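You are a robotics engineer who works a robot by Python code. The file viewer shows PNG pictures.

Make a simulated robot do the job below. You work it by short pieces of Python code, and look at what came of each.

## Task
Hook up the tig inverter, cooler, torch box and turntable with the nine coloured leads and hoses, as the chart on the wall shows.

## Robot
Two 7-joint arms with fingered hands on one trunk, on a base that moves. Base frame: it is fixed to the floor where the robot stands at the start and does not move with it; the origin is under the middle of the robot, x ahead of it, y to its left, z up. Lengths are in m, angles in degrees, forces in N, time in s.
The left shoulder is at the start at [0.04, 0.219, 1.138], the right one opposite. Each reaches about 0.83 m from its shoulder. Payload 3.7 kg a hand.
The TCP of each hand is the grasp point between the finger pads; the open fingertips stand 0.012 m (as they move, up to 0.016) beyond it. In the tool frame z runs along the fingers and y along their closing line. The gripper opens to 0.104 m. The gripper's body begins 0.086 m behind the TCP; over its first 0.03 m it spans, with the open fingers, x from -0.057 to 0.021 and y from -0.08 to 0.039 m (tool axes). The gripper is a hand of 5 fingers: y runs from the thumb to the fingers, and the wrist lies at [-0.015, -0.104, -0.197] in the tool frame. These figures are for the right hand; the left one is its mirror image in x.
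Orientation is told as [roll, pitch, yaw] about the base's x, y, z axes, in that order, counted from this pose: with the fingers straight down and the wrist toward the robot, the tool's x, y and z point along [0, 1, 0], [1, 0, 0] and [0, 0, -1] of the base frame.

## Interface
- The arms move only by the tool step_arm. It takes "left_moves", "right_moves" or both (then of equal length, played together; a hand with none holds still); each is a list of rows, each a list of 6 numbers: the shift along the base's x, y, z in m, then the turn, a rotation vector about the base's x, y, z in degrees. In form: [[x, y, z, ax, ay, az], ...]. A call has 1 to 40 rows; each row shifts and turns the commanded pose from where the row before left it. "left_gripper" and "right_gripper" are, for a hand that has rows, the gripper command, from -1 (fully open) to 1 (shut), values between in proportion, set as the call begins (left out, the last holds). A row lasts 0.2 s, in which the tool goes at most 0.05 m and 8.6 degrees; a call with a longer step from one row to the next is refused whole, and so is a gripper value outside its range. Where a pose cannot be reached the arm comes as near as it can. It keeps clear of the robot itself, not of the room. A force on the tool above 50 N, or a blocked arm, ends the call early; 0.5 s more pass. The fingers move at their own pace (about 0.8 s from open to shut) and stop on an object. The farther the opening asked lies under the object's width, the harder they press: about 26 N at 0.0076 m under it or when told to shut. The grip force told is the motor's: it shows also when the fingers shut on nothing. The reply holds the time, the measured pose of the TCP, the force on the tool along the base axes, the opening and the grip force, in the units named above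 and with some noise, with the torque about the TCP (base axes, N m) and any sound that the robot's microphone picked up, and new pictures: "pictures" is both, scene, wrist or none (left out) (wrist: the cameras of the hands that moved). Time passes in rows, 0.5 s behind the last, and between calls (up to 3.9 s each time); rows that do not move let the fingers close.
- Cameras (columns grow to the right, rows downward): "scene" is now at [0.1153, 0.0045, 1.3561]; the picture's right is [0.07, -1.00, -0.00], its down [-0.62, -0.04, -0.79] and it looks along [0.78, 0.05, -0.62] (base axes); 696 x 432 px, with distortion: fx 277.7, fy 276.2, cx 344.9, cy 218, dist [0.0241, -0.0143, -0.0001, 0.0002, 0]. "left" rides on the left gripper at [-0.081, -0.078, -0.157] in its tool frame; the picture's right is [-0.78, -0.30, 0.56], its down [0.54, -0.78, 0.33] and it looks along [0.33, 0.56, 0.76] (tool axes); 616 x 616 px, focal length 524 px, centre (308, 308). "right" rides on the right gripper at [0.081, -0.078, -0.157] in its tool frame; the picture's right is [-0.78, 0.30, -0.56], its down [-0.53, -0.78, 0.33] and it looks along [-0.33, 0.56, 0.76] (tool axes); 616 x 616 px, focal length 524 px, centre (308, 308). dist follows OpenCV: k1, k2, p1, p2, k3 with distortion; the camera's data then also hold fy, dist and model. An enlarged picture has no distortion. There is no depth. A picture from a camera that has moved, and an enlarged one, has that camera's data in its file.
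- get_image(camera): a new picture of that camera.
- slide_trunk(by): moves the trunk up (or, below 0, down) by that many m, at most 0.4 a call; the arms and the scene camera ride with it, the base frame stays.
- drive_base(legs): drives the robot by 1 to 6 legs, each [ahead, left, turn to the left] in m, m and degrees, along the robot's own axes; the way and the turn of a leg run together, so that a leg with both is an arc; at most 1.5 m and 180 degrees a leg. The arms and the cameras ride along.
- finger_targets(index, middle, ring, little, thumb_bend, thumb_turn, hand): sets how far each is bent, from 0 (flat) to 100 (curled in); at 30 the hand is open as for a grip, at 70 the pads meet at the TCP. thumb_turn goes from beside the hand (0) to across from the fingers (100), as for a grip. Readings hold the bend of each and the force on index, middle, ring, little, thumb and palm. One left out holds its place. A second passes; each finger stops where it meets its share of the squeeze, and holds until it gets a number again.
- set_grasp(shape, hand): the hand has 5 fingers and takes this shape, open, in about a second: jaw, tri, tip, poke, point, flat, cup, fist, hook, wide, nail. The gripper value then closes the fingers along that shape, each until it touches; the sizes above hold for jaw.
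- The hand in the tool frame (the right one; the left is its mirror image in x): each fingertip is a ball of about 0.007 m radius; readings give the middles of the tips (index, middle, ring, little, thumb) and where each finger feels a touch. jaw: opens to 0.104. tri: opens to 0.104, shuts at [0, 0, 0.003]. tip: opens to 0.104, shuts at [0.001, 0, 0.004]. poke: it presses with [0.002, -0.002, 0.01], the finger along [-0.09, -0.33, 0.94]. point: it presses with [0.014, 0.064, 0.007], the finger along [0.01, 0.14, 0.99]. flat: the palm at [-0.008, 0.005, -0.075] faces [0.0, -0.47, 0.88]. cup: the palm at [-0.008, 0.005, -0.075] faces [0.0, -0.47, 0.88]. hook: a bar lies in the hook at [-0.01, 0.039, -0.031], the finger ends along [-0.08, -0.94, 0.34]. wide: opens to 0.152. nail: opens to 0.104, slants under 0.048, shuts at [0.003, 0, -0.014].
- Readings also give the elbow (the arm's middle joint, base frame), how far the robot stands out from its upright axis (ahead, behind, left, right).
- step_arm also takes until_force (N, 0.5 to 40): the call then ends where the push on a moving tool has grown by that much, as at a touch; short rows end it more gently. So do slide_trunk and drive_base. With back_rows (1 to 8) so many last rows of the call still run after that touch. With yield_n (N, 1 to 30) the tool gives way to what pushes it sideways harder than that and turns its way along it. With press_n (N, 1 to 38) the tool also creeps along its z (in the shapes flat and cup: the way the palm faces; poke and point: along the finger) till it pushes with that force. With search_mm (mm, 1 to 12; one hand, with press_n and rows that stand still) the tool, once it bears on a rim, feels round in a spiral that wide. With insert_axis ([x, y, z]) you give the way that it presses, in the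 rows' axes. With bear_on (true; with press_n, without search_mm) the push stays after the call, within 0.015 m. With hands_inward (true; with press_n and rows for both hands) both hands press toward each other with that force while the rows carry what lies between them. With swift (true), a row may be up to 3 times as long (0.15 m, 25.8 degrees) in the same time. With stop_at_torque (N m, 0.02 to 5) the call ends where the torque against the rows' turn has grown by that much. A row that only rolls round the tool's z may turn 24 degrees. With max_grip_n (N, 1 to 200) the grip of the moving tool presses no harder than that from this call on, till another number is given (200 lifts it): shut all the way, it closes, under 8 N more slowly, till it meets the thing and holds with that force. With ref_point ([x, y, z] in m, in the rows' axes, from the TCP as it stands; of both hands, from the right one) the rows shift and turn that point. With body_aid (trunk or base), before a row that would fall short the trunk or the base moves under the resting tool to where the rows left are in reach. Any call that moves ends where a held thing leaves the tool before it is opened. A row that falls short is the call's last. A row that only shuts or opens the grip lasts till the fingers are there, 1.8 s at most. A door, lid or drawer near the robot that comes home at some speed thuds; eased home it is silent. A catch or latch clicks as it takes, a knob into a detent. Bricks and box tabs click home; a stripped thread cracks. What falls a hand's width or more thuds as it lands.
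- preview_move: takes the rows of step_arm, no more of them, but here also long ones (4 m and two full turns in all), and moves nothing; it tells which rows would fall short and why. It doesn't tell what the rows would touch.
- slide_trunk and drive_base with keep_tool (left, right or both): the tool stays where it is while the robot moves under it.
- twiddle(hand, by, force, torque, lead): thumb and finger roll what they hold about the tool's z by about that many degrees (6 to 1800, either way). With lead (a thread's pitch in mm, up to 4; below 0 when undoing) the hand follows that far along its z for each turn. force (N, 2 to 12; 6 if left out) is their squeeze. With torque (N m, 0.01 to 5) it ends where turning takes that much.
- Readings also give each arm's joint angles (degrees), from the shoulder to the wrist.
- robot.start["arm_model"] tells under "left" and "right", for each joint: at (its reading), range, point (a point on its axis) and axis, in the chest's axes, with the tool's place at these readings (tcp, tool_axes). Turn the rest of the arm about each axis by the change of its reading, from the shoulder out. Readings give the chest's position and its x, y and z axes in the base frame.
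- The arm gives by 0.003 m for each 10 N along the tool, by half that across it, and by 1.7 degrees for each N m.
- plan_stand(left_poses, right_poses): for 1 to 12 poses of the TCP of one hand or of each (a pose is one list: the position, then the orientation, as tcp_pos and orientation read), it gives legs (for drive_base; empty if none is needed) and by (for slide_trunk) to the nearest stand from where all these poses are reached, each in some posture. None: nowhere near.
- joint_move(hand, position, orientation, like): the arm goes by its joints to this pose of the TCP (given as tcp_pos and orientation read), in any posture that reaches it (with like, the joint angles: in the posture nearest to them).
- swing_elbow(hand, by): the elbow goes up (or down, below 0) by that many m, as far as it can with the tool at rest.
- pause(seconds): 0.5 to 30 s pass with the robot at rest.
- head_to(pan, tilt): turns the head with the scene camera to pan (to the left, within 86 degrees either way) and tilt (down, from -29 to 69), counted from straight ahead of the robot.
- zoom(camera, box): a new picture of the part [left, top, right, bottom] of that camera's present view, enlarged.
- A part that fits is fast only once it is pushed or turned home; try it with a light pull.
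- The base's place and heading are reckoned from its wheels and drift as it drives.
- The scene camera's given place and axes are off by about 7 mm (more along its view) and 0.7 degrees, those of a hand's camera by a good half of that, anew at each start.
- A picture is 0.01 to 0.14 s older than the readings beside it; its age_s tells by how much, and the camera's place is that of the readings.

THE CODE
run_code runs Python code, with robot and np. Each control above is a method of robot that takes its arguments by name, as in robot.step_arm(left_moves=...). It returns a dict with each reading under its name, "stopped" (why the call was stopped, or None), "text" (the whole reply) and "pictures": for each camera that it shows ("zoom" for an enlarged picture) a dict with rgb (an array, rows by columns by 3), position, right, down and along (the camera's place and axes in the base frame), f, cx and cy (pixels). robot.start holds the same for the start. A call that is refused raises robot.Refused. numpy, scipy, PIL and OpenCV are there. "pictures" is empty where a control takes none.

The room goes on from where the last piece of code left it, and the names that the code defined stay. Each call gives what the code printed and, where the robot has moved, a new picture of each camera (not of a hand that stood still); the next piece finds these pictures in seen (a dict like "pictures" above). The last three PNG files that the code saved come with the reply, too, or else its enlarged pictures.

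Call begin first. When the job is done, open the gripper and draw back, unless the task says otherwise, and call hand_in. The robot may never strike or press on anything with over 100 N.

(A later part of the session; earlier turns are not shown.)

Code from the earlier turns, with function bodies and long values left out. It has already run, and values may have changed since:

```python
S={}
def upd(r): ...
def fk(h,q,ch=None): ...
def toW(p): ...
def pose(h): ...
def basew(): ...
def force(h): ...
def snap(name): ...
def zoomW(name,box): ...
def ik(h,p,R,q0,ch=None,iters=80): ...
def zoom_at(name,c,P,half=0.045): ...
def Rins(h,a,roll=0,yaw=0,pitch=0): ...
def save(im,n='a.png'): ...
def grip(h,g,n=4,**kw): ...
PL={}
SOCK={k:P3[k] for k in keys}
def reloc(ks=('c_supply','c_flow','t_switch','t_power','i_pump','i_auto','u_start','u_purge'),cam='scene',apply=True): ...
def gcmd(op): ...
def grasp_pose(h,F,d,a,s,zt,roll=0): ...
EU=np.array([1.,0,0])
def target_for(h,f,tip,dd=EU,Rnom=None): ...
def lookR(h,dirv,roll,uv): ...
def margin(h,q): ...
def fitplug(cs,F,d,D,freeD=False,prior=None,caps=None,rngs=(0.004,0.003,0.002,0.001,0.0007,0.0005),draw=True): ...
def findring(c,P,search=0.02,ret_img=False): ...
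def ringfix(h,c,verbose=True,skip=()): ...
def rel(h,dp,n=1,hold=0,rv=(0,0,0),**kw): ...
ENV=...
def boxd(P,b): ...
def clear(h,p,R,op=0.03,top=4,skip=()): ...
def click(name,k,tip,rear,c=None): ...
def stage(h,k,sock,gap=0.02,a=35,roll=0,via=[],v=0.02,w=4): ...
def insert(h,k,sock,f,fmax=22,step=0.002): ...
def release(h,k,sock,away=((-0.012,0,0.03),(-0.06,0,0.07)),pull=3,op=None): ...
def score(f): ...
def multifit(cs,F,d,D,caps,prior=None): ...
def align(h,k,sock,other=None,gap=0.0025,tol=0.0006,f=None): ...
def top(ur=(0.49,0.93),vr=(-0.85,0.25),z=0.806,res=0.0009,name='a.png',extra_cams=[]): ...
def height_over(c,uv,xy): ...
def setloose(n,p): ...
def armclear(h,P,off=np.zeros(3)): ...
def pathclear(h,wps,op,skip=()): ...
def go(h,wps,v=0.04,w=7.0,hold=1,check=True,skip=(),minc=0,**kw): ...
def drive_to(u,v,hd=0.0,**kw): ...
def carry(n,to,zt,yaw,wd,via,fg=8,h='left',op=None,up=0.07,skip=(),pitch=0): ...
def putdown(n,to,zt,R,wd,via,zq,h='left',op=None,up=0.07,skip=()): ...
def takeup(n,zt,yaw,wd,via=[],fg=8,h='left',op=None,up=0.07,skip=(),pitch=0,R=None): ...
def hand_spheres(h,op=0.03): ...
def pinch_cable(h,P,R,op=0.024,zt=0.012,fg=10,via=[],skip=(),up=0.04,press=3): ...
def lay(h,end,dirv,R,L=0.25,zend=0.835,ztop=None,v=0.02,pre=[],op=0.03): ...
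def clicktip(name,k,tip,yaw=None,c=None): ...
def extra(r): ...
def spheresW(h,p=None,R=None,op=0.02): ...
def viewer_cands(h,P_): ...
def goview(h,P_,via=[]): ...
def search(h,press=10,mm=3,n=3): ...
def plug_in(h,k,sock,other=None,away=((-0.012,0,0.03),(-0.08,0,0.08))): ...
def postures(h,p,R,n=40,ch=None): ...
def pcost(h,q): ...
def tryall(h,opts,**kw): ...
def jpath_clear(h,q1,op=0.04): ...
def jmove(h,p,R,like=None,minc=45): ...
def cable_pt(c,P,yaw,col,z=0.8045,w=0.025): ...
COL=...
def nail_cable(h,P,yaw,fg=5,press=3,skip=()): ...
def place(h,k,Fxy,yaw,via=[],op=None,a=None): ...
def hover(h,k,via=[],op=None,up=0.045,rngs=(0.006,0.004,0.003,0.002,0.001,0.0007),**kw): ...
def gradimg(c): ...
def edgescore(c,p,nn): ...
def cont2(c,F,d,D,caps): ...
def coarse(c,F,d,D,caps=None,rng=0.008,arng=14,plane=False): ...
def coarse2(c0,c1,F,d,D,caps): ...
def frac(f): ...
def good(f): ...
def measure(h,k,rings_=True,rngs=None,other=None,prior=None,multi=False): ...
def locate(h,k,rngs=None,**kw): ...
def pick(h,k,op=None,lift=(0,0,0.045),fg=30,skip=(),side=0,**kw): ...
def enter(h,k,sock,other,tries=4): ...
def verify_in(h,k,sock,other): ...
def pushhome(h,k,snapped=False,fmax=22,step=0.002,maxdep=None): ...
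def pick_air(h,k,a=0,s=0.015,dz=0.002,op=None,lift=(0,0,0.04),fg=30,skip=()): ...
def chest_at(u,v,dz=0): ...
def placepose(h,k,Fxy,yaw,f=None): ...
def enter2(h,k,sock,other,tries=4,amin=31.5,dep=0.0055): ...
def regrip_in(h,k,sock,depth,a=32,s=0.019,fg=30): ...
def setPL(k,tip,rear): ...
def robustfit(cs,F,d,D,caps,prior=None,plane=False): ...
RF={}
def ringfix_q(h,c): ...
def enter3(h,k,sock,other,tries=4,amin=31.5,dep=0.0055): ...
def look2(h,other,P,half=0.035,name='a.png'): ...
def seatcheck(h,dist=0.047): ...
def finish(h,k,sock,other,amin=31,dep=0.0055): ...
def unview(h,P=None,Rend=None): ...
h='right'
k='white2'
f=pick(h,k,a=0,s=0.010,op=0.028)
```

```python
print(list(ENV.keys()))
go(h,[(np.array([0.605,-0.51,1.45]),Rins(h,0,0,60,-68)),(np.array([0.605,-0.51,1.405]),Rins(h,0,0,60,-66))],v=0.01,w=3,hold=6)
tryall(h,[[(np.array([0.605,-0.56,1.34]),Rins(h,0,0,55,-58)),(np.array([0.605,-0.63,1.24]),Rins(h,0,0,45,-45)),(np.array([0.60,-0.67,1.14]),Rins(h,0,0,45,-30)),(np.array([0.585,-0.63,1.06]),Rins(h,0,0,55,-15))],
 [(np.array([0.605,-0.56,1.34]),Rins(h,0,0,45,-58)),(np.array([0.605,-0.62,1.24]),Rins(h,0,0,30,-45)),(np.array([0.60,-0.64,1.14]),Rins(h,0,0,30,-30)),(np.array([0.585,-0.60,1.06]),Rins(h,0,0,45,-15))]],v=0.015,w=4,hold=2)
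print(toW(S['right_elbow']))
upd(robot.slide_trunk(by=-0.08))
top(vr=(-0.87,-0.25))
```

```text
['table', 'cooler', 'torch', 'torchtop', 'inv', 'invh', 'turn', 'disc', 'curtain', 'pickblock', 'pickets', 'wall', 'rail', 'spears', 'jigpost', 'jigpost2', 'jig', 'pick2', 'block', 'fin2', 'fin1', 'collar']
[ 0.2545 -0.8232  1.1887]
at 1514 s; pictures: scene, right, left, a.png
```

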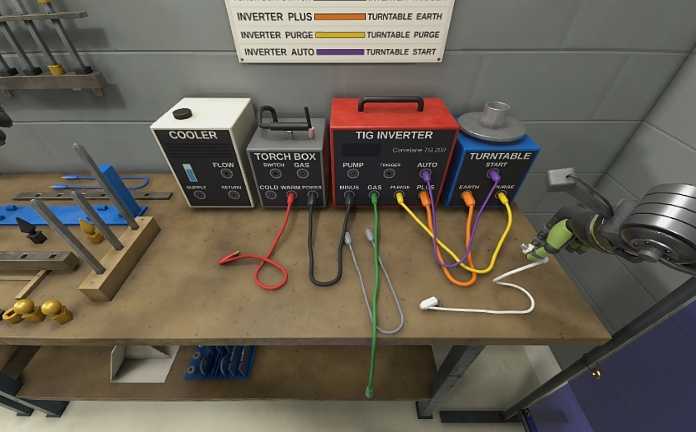

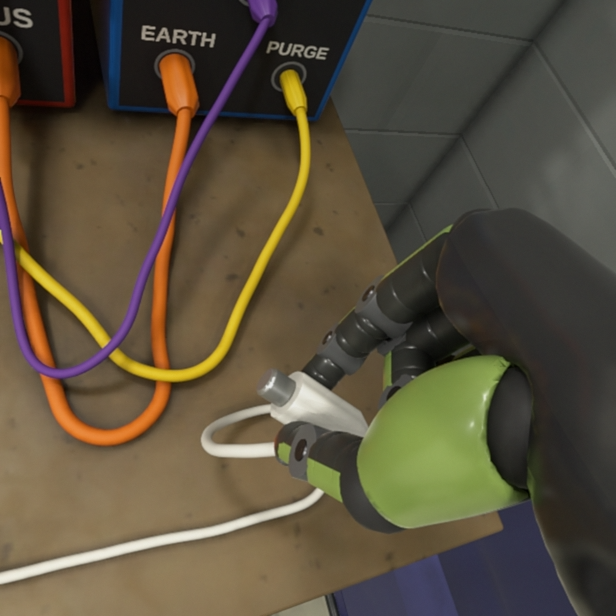

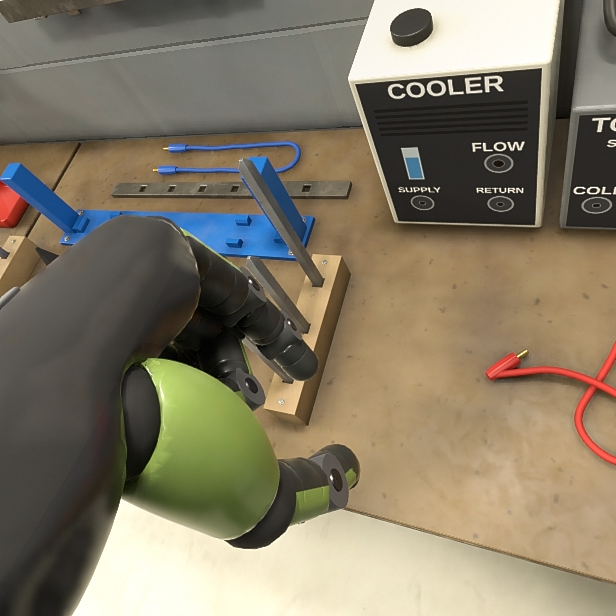

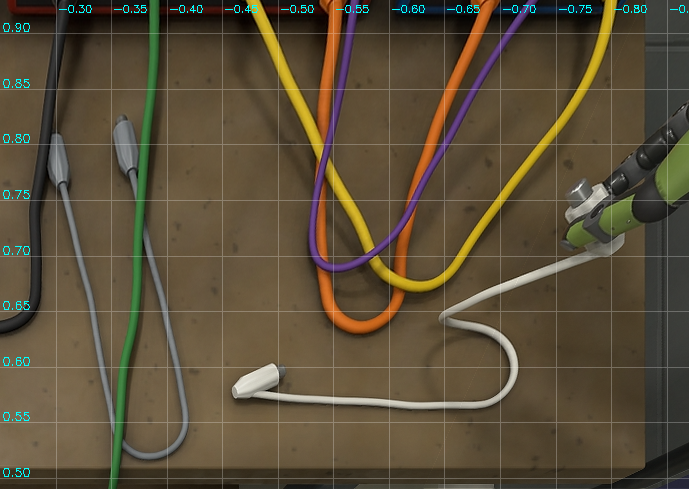

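```python
go(h,[(np.array([0.63,-0.56,0.95]),Rins(h,0,0,55,-5)),(np.array([0.68,-0.485,0.89]),Rins(h,0,0,48,0))],v=0.015,w=4,hold=2)
f=measure(h,k,rings_=False)
place(h,k,(0.705,-0.468),45)
p,R=pose(h);go(h,[(p+[-0.01,-0.01,0.09],R),(np.array([0.66,-0.50,1.08]),Rins('right',12,0,55))])
top()
```

```text
tip [ 0.6989 -0.47    0.8874] yaw 45.6 pitch -0.8 | toolF [11.6  3.   2. ] a 0.8 dy 0.04 [(84, 88, -0.01)]
at 1526 s; pictures: scene, right, a.png
```

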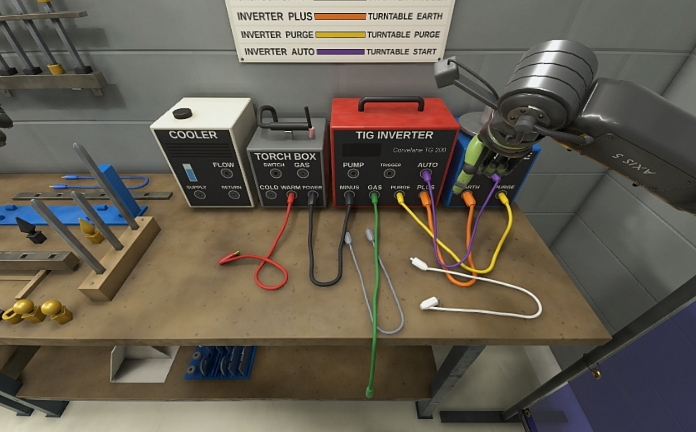

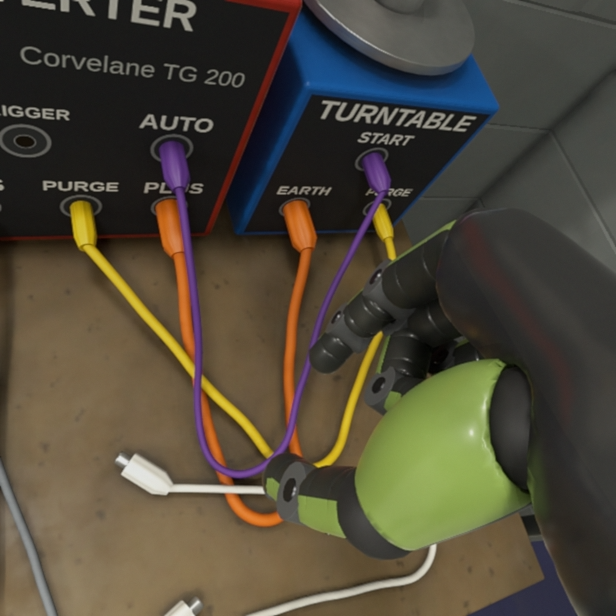

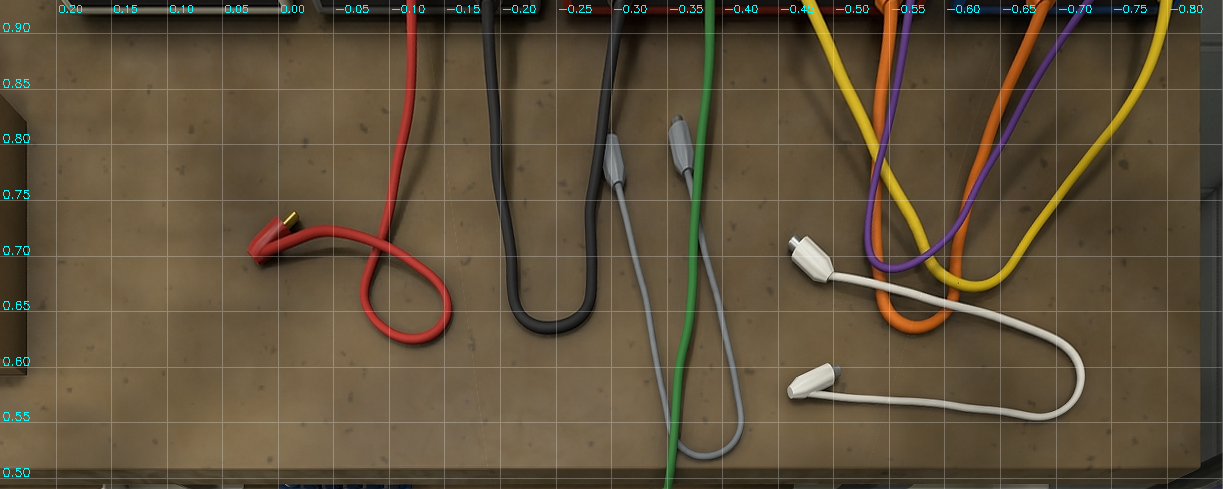

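```python
drive_to(0.19,-0.22)
reloc(['c_supply','c_return','c_flow','t_switch','t_gas','i_pump','t_cold'])
h='left';yaw=-88;P=np.array([0.72,-0.05])
R=Rins(h,0,4,yaw)
go(h,[(np.array([0.66,0.02,1.05]),Rins(h,5,0,-75)),(np.array([0.705,-0.025,0.875]),R)],**{h+'_gripper':gcmd(0.024)});upd(robot.pause(seconds=0.5))
c=snap(h);P2,yaw2=cable_pt(c,P,yaw,COL['red'],z=0.808,w=0.014);print(P2,yaw2,S[h+'_joint angles']);save(zoom_at(h,c,[0.72,-0.03,0.805],0.06)['rgb'])
```

```text
reloc 7 shift mm [ 0.1 -3.1] deg -0.02 res mm [0.11 0.05 0.15 0.04 0.05 0.13 0.03] base [ 0.19  -0.229 -0.455]
cable [(-0.015, np.float64(-5.6), np.float64(9.3)), (0, np.float64(-4.0), np.float64(9.0)), (0.015, np.float64(-5.6), np.float64(8.7))]
[ 0.715  -0.0502  0.808 ] -88.0 [103.1, 49.3, -122.7, 115.4, 41.9, -57.0, 89.9]
at 1532 s; pictures: scene, right, left, a.png
```

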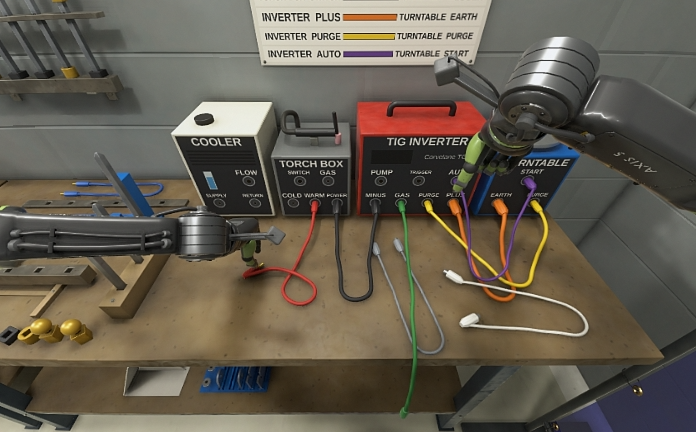

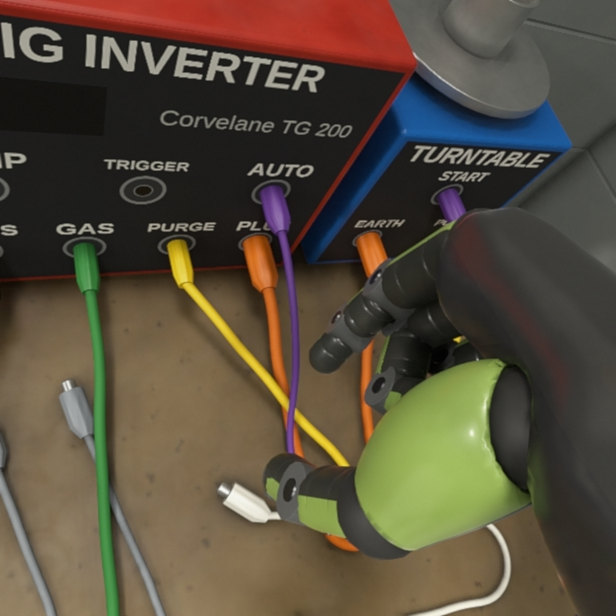

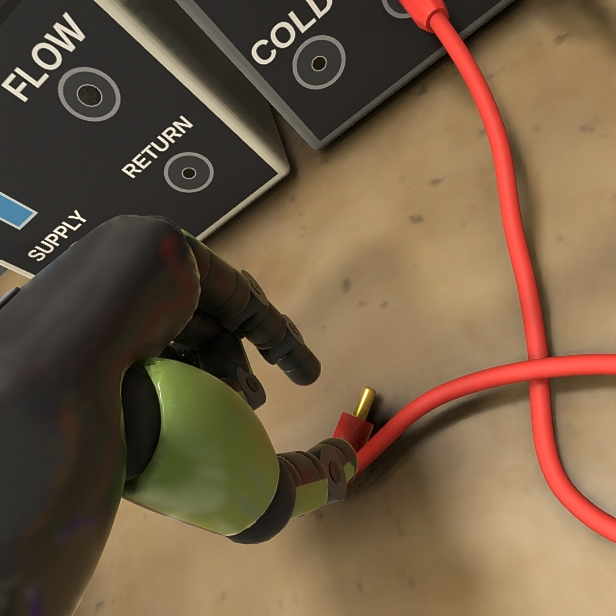

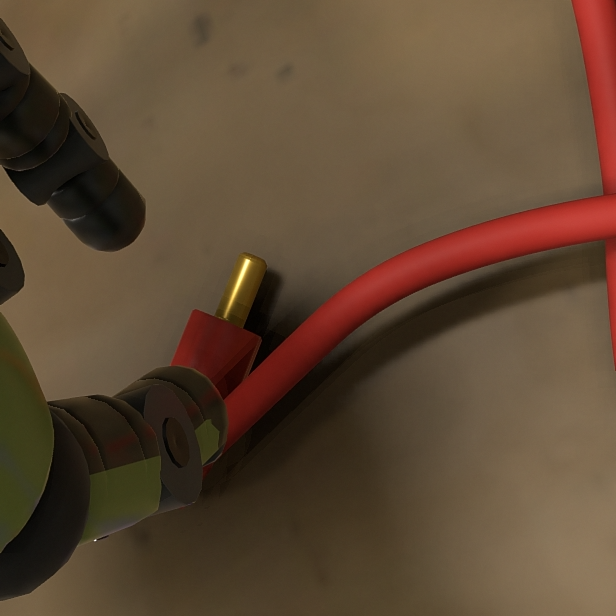

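```python
pinch_cable(h,np.array([0.713,-0.054]),R,op=0.026,fg=12,press=3)
p=pose(h)[0]
go(h,[(np.array([0.70,-0.052,0.825]),R),(np.array([0.63,-0.035,0.822]),Rins(h,0,4,-80))],v=0.008,w=2,hold=2)
print(S[h+'_opening'],S[h+'_finger forces'])
save(zoomW('scene',[180,180,380,350])['rgb'])
```

```text
at [-0.5 -0.1  1.7] [ 0.7 -0.  -0.4] [0.0, 0.0, 0.1, 0.1, 0.4, 0.0]
shut [-0.3 -0.2  1.3] 0.0 [0.0, 0.1, 0.0, 0.0, 4.5, 0.0] [-0.3  0.5  4.9]
lifted 0.0 [0.0, 0.0, 0.0, 0.0, 0.0, 0.0] [ 0.1 -0.3  0.5] []
0.0 [0.1, 0.0, 0.1, 0.1, 0.1, 0.0]
at 1545 s; pictures: scene, left, a.png
```

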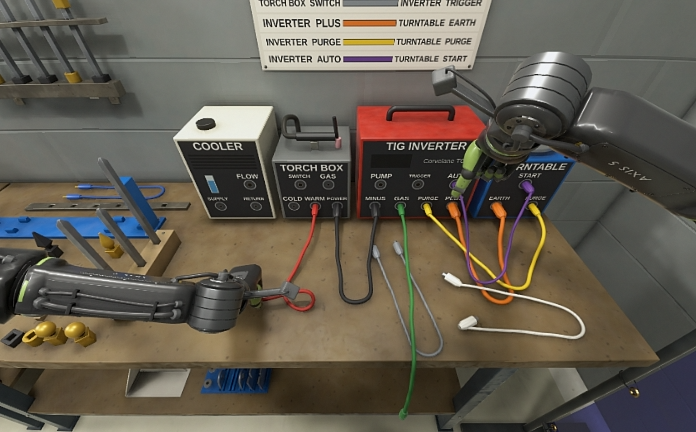

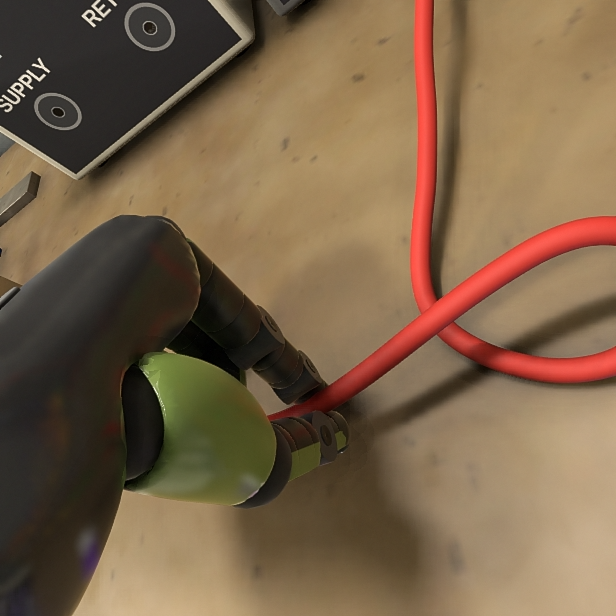

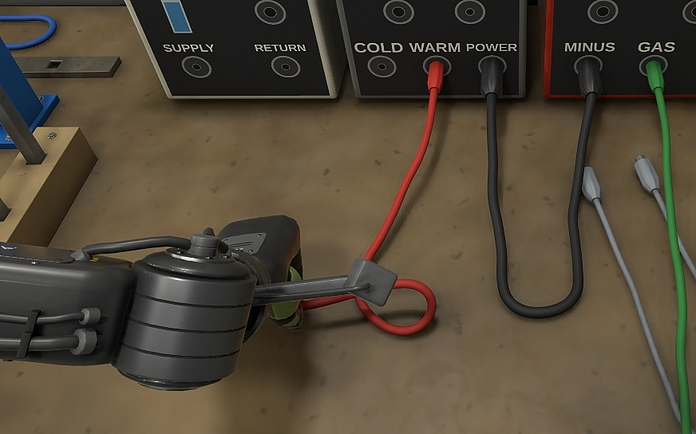

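```python
go(h,[(np.array([0.62,-0.045,0.818]),None)],v=0.006,hold=1)
grip(h,gcmd(0.028),3)
go(h,[(pose(h)[0]+[0,0,0.07],None),(np.array([0.68,0.06,1.08]),Rins('left',15,0,-60))],v=0.025)
top(vr=(-0.35,0.25),res=0.0006)
```

```text
at 1551 s; pictures: scene, left, a.png
```

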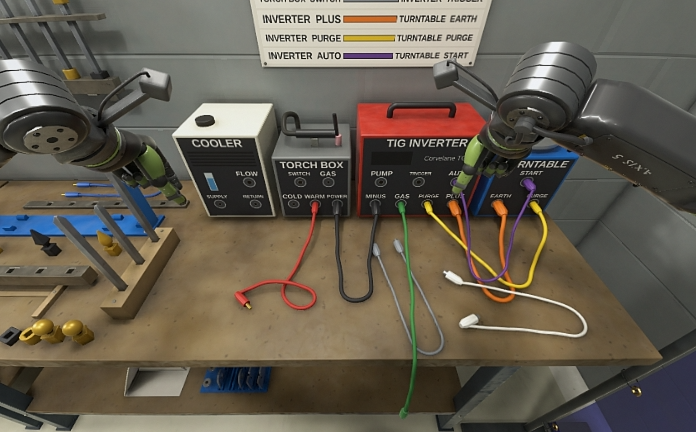

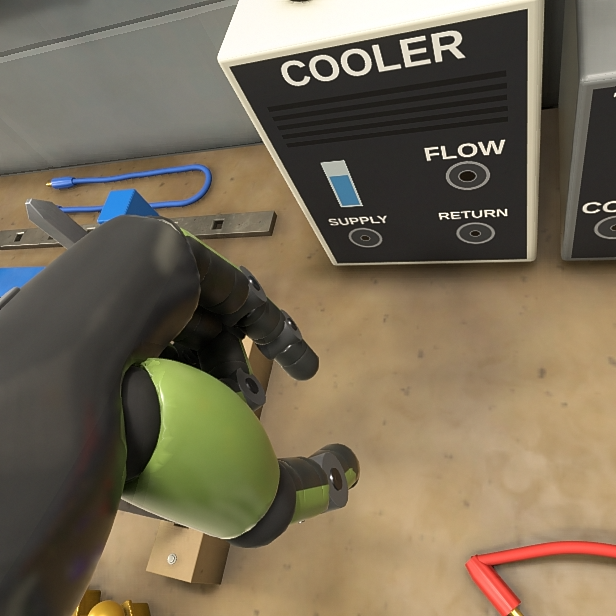

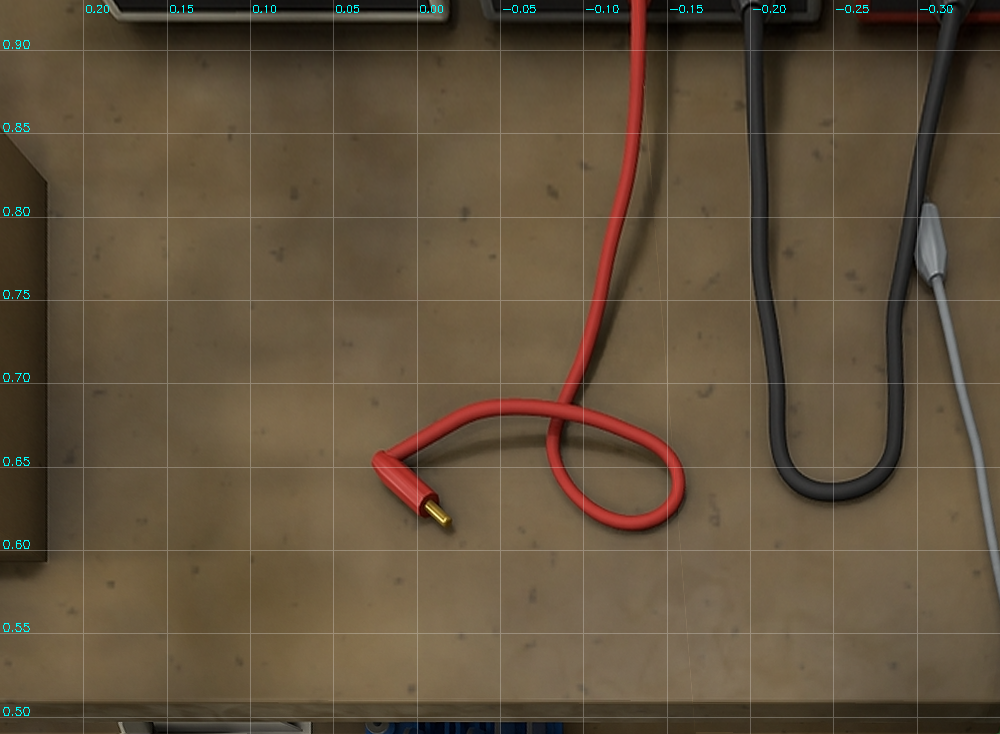

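```python
k='red1';h='left';setPL(k,(0.615,-0.02),(0.656,0.023))
F,d=PL[k];p,R=grasp_pose(h,F,d,a=35,s=0.017,zt=0.012);q,e=ik(h,p,R,S[h+'_joint angles']);print(q.round(0),e,margin(h,q),armclear(h,fk(h,q)[2]))
f=hover(h,k,via=[(np.array([0.66,0.03,0.98]),Rins('left',28,0,-105))],a=35,s=0.017,op=0.027);save(np.hstack(f['ims']))
assert good(f)
f=pick(h,k,a=35,s=0.017,op=0.027)
print(S[h+'_joint angles'])
```

```text
red1 [ 0.6262 -0.0083  0.8085] -133.6
[  74.   60. -102.   81.  143.  -49.  -42.] 0.0 21.28108880522933 (23, 'link3', 'pickets')
clear [(19, 'wrist', 'pickets')]
Traceback (most recent call last):
  File "code176", line 3, in <module>
    f=hover(h,k,via=[(np.array([0.66,0.03,0.98]),Rins('left',28,0,-105))],a=35,s=0.017,op=0.027);save(np.hstack(f['ims']))
  File "code98", line 5, in hover
    r=go(h,via+[(p+[0,0,up]-0.04*unit(d*[1,1,0])-R[:,1]*0.008,R)],**{h+'_gripper':gcmd(op)});upd(robot.pause(seconds=0.5))
  File "code62", line 33, in go
    if wc[0]<minc or wa[0]<10: raise RuntimeError('clearance %s %s'%(wc,wa))
                               ^^^^^^^^^^^^^^^^^^^^^^^^^^^^^^^^^^^^^^^^^^^^^
RuntimeError: clearance (-16, 'wrist', 'pickets', array([0.66 , 0.038, 0.857])) (-11, 'link3', 'pickets')
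at 1551 s; pictures: none, as the robot has not moved
```

```python
f=hover(h,k,via=[(np.array([0.64,0.0,0.98]),Rins('left',0,0,-110))],a=0,s=0.015,op=0.027)
assert good(f)
f=pick(h,k,a=0,s=0.015,op=0.027)
go(h,[(np.array([0.63,0.03,1.0]),Rins(h,0,0,-90,-10)),(np.array([0.62,0.07,1.12]),Rins(h,0,0,-60,-20))],v=0.015,w=4,hold=5)
print(S[h+'_finger forces'],force(h).round(1))
save(zoomW('scene',[150,150,400,380])['rgb'])
```

```text
clear []
locate red1 [ 0.6247 -0.0074  0.8094] yaw -132.9 pitch 1.1 moved [-1.5  0.9  0.9] [(205, 207, -0.19)] 
at [ 1.   2.3 -0.4] [0.4 0.1 1.5] [0.8, 0.0, 0.0, 0.0, 0.0, 0.0]
shut 0.0099 [25.1, 0.1, 0.0, 0.0, 24.5, 0.0] [0.  0.4 0.2] []
lifted 0.0099 [24.4, 0.0, 0.1, 0.1, 24.4, 0.0]
  tip [ 0.6129 -0.0181  0.8527] yaw -135.7 pitch 0.4 | toolF [-16.7  -1.1   3.9] a -0.5 dy -0.06 [(110, 113, -0.22)] 
[24.1, 0.1, 0.1, 0.0, 24.1, 0.0] [-0.2 -0.2  0.1]
at 1570 s; pictures: scene, left, a.png
```

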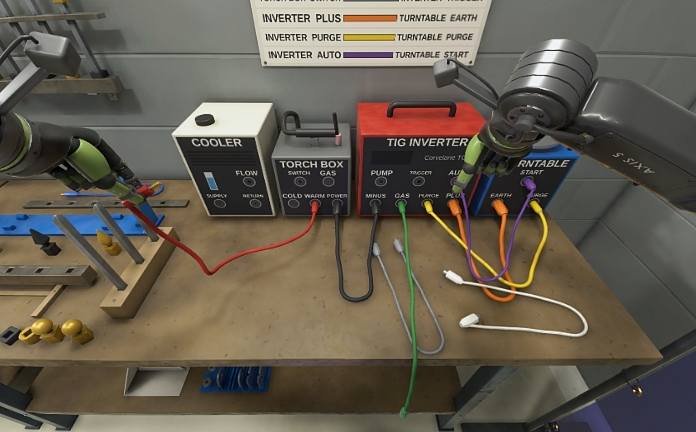

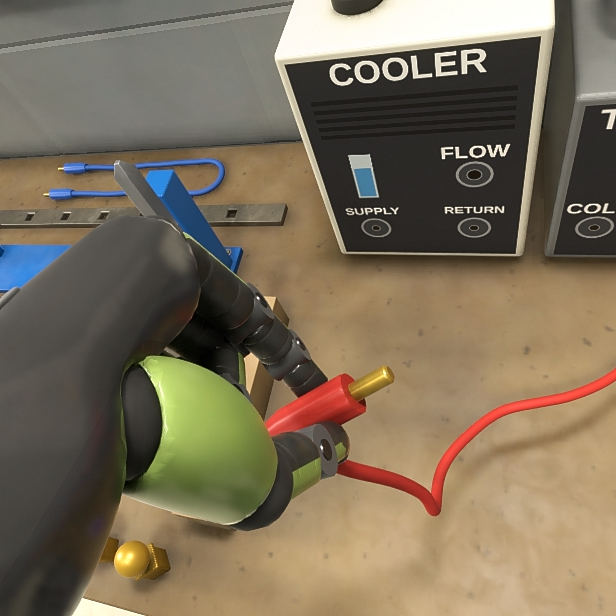

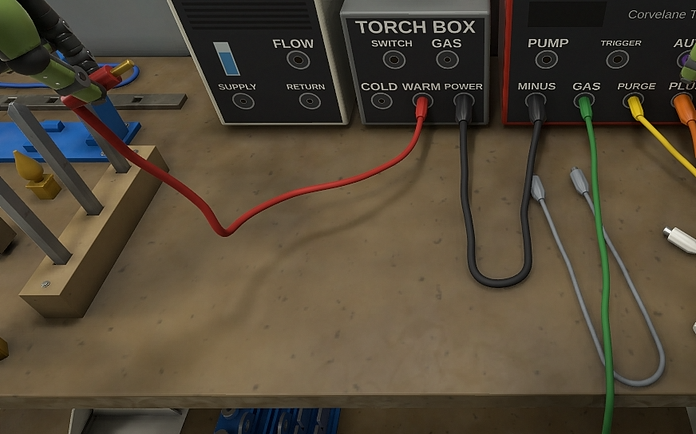

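```python
go(h,[(np.array([0.66,0.05,1.0]),Rins(h,0,0,-35,-5)),(np.array([0.73,0.035,0.89]),Rins(h,0,0,-18,0))],v=0.015,w=4,hold=2)
f=measure(h,k,rings_=False)
place(h,k,(0.76,0.03),-15)
f=hover(h,k,a=36);save(np.hstack(f['ims']))
```

```text
tip [0.7614 0.0266 0.8738] yaw -18.6 pitch -6.6 | toolF [-14.4   3.3  14.2] a 6.9 dy -0.02 [(106, 122, 0.12)] 
clear []
locate red1 [0.7598 0.0299 0.8088] yaw -14.7 pitch 1.7 moved [-0.2 -0.1  0.3] [(39, 70, -0.04)] BAD
at 1583 s; pictures: scene, left, a.png
```

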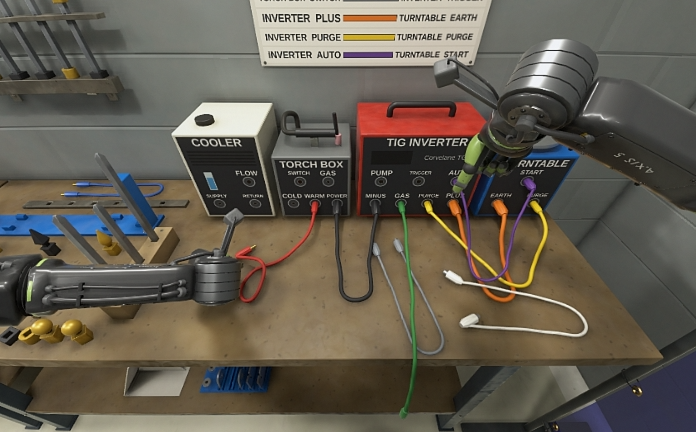

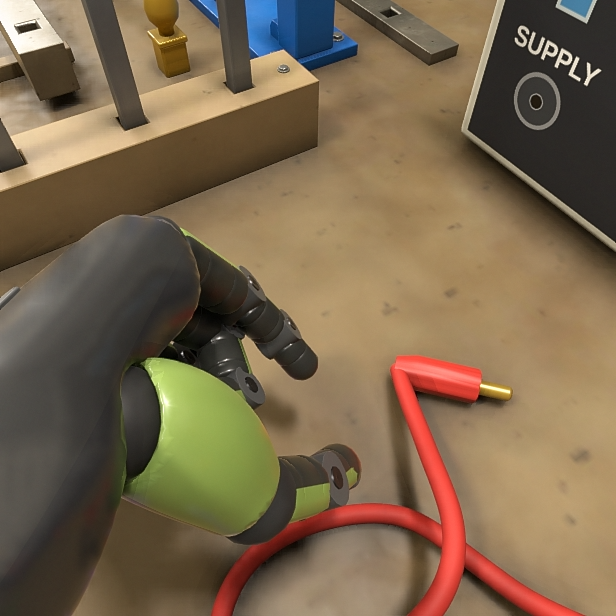

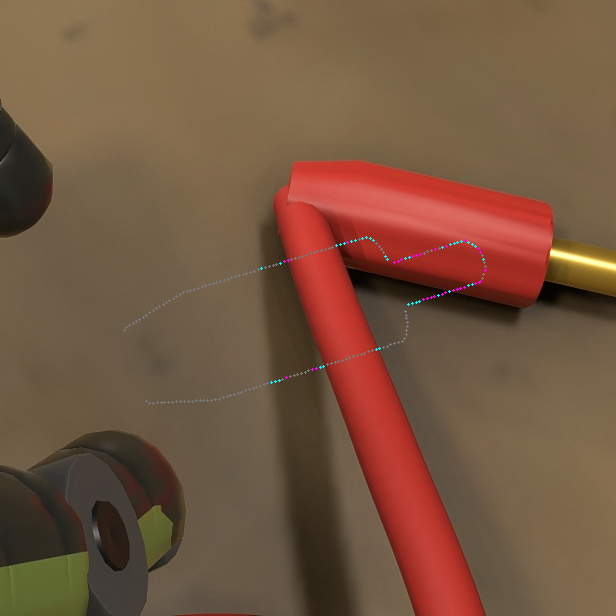

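```python
click('left',k,(512,393),(394,366))
f=locate(h,k)
f=hover(h,k,a=36,s=0.016,op=0.026);save(np.hstack(f['ims']));print(S[h+'_joint angles'])
```

```text
red1 [0.785  0.022  0.8085] -46.96901168682727
locate red1 [0.784  0.0215 0.8088] yaw -46.4 pitch -0.9 moved [-1.  -0.5  0.3] [(203, 212, 0.12)] 
clear []
locate red1 [0.7847 0.0232 0.8091] yaw -47.1 pitch -0.2 moved [0.7 1.7 0.3] [(187, 192, 0.04)] 
[83.8, 64.6, -110.1, 111.2, 21.4, -49.8, 137.4]
at 1586 s; pictures: scene, left, a.png
```

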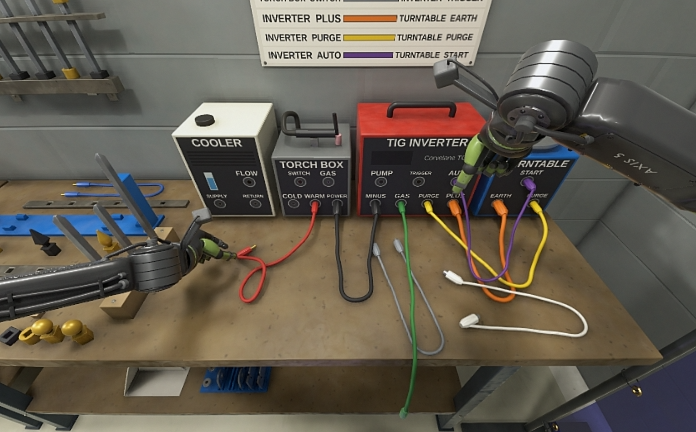

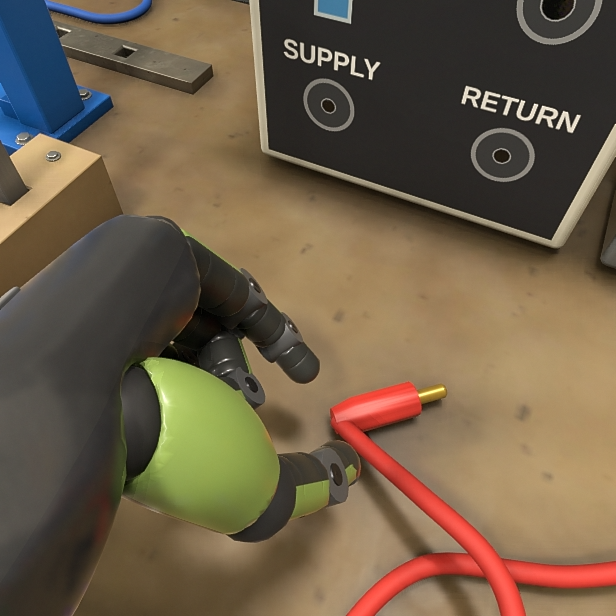

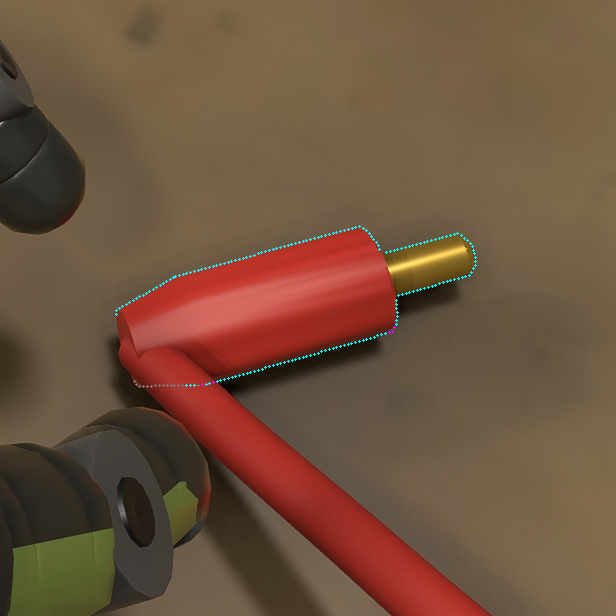

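```python
f=pick(h,k,a=36,s=0.015,op=0.026,side=0.002)
save(np.hstack(f['ims']))
```

```text
at [ 0.6  1.9 -0.4] [ 0.7 -0.   0.8] [0.2, 0.0, 0.0, 0.0, 0.0, 0.0]
shut 0.0073 [12.6, 0.0, 0.0, 0.0, 13.2, 0.0] [0.2 0.8 2. ] []
lifted 0.0065 [12.4, 0.0, 0.0, 0.1, 12.4, 0.1]
  tip [0.7939 0.0108 0.854 ] yaw -49.8 pitch -1.5 | toolF [-9.6 -3.1 11.4] a 37.7 dy -0.05 [(97, 97, -0.22)]
at 1594 s; pictures: scene, left, a.png
```

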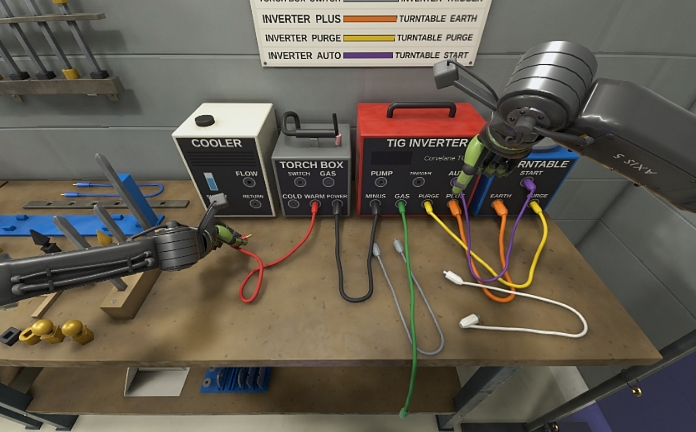

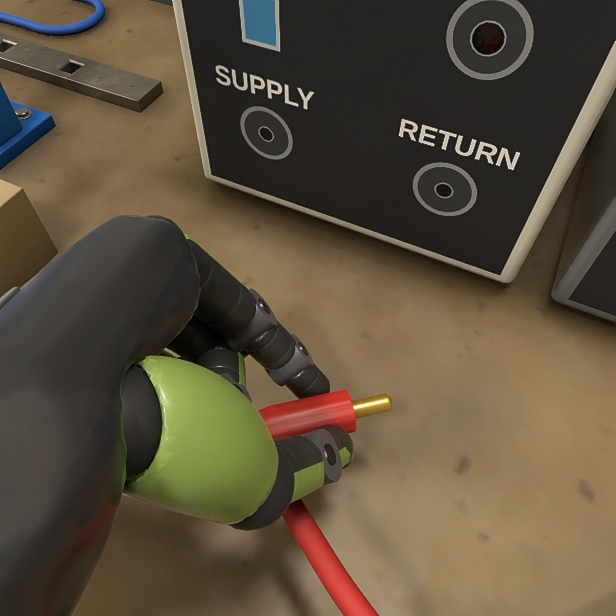

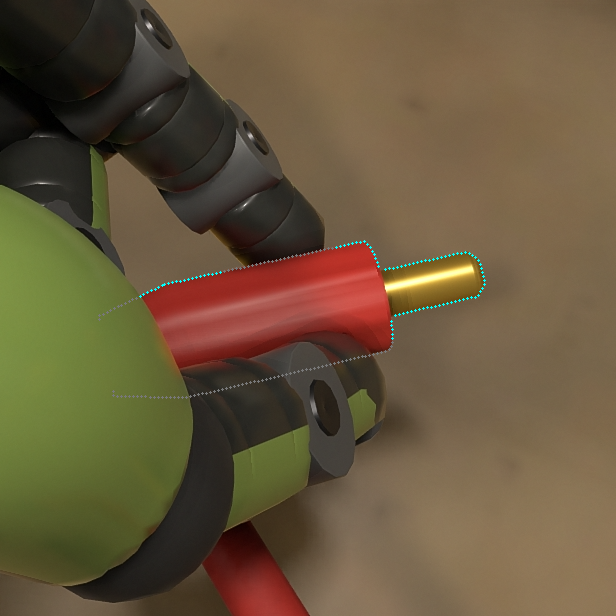

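```python
go(h,[(np.array([0.78,0.03,0.88]),Rins(h,37,0,-15))],v=0.015,w=4)
f=measure(h,k,rings_=False)
stage(h,k,'c_return',gap=0.025,a=36)
seatcheck(h)
ok=goview('right',SOCK['c_return']-0.03*EU)
f=measure(h,k,other='right' if ok else None);save(np.hstack(f['ims']));print(S[h+'_finger forces'],S[h+'_opening'],RF.get(h,[0]*5)[4],RF.get('right',[0]*5)[4])
```

```text
tip [0.8074 0.0205 0.8765] yaw -17.9 pitch 0.0 | toolF [-8.  -2.9 10.2] a 37.0 dy -0.05 [(97, 97, -0.19)] 
clear at seat [(-1, 'thumb', 'cooler'), (1, 'idx', 'cooler'), (11, 'idx1', 'cooler'), (14, 'th2', 'cooler')]
[] [80.1, 25.8, -99.6, 70.4, 36.9, -88.0, 160.5] 0.0065
seat: every row is in reach [ 80.  17. -99.  50.  38. -80. 153.] 19
viewer [ 0.8119 -0.2622  0.936 ] [-25. -39.  84.] [91.4, 32.2, -119.1, 75.8, -138.6, -26.8, -149.9]
  tip [0.8888 0.0279 0.8606] yaw -0.9 pitch 1.9 | toolF [-8.3 -2.8 12.1] a 34.9 dy -0.06 [(97, 103, -0.22), (101, 106, -0.14)] 
[12.3, 0.0, 0.0, 0.0, 12.3, 0.0] 0.0065 ['c_supply', 'c_return', 'c_flow'] ['c_return', 'c_flow', 't_cold', 't_switch']
at 1605 s; pictures: scene, right, left, a.png
```

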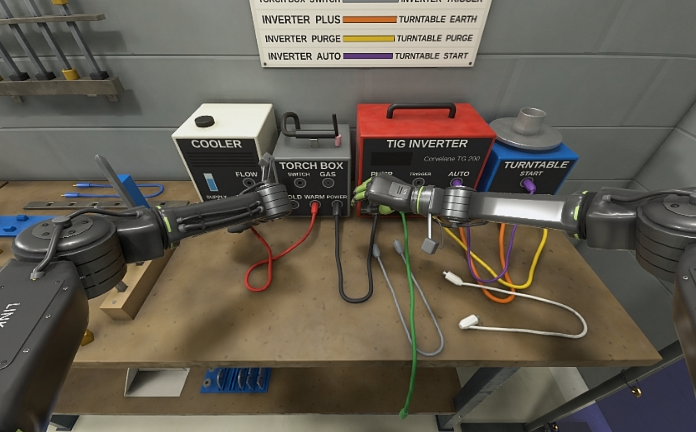

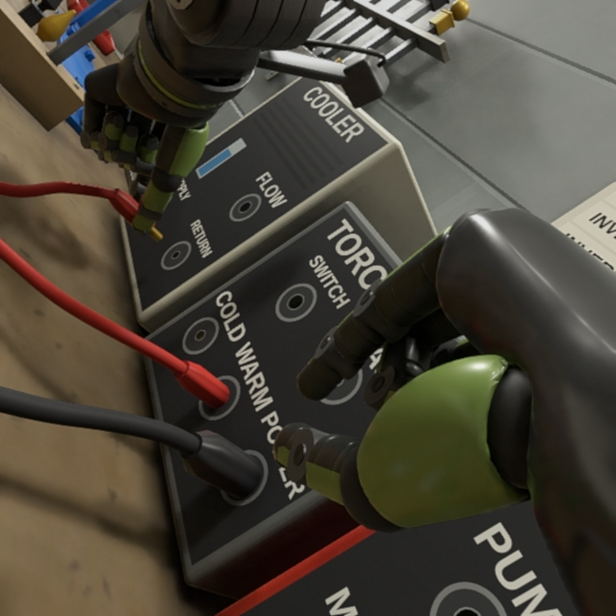

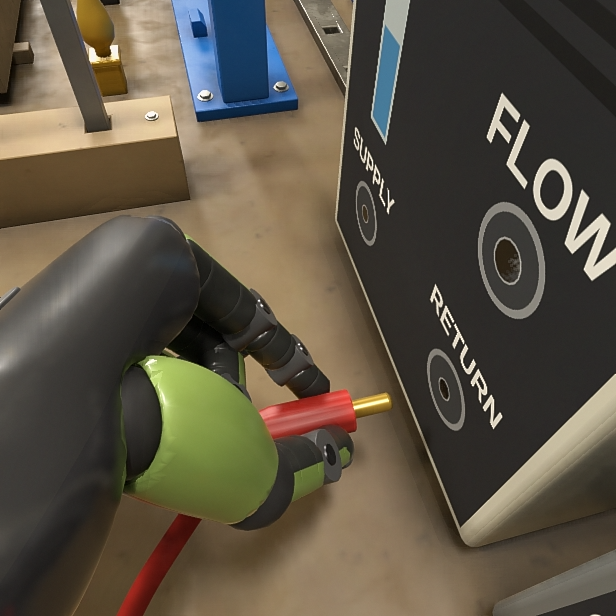

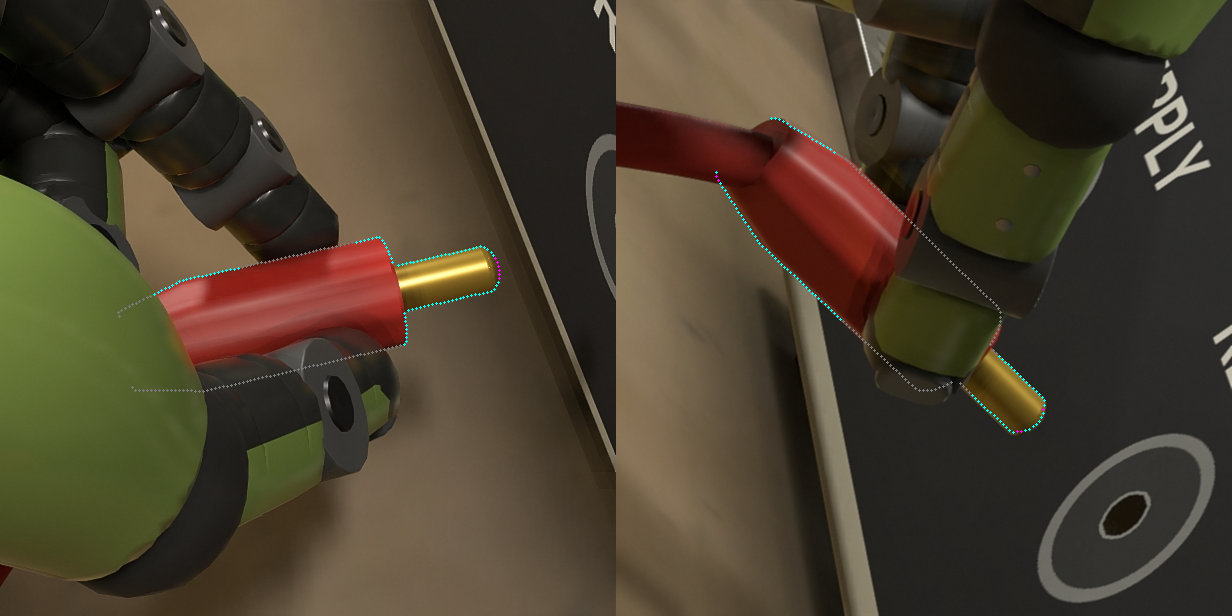

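```python
f=enter3(h,k,'c_return','right',amin=32)
assert f is not None
ok,f=verify_in(h,k,'c_return','right');assert ok and good(f)
sn=pushhome(h,k,fmax=8,maxdep=0.008)
ok,f=verify_in(h,k,'c_return','right');dep=(f['tip']-SOCK['c_return'])[0];print(dep,force(h))
```

```text
tip [0.8888 0.0279 0.8606] yaw -0.8 pitch 1.9 | toolF [-8.3 -2.8 12.1] a 34.9 dy -0.06 [(98, 103, -0.22), (101, 106, -0.14)] 
keep pitch 0
  tip [0.8958 0.0281 0.8609] yaw -0.2 pitch 0.5 | toolF [-9.1 -2.6 12.4] a 34.8 dy -0.06 [(102, 102, -0.18), (97, 101, 0.02)] 
far err mm [-15.    0.1   0.6] ['c_supply', 'c_return', 'c_flow'] ['c_return', 'c_flow', 't_cold', 't_switch']
  tip [0.9051 0.0273 0.8599] yaw -0.3 pitch 0.5 | toolF [-10.2  -1.9  12.7] a 34.7 dy -0.07 [(102, 105, -0.22), (96, 100, 0.07)] 
err mm [-5.7 -0.7 -0.5]
  tip [0.9084 0.0282 0.8606] yaw -0.4 pitch 0.7 | toolF [-8.8 -3.  12.1] a 34.6 dy -0.07 [(97, 104, -0.23), (93, 98, 0.07)] 
err mm [-2.5  0.2  0.2]
entered 6.2 [-1.9  0.4  0.1] False
  tip [0.9159 0.0279 0.8607] yaw -1.8 pitch 1.2 | toolF [-8. -4. 11.] a 34.1 dy -0.09 [(90, 96, -0.19), (78, 83, 0.09)] 
in-hole check mm [ 5.1 -0.   0.3]
1.5:-2,-1,-0 2.9:-3,-1,-0 3.3:-4,-2,0 5.7:-6,-1,1 7.6:-10,-1,2
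snapped False 0.0045 [26.6, 0.1, 0.1, 0.0, 28.2, 0.0]
  tip [0.9222 0.0283 0.8604] yaw -1.7 pitch 0.7 | toolF [-8.6 -2.5 11. ] a 34.3 dy -0.09 [(77, 83, -0.19), (70, 82, 0.04)] 
in-hole check mm [11.4  0.3  0. ]
0.011414423454018774 [-9.007  -1.7676  1.9   ]
at 1617 s; pictures: scene, left, a.png, b.png
```

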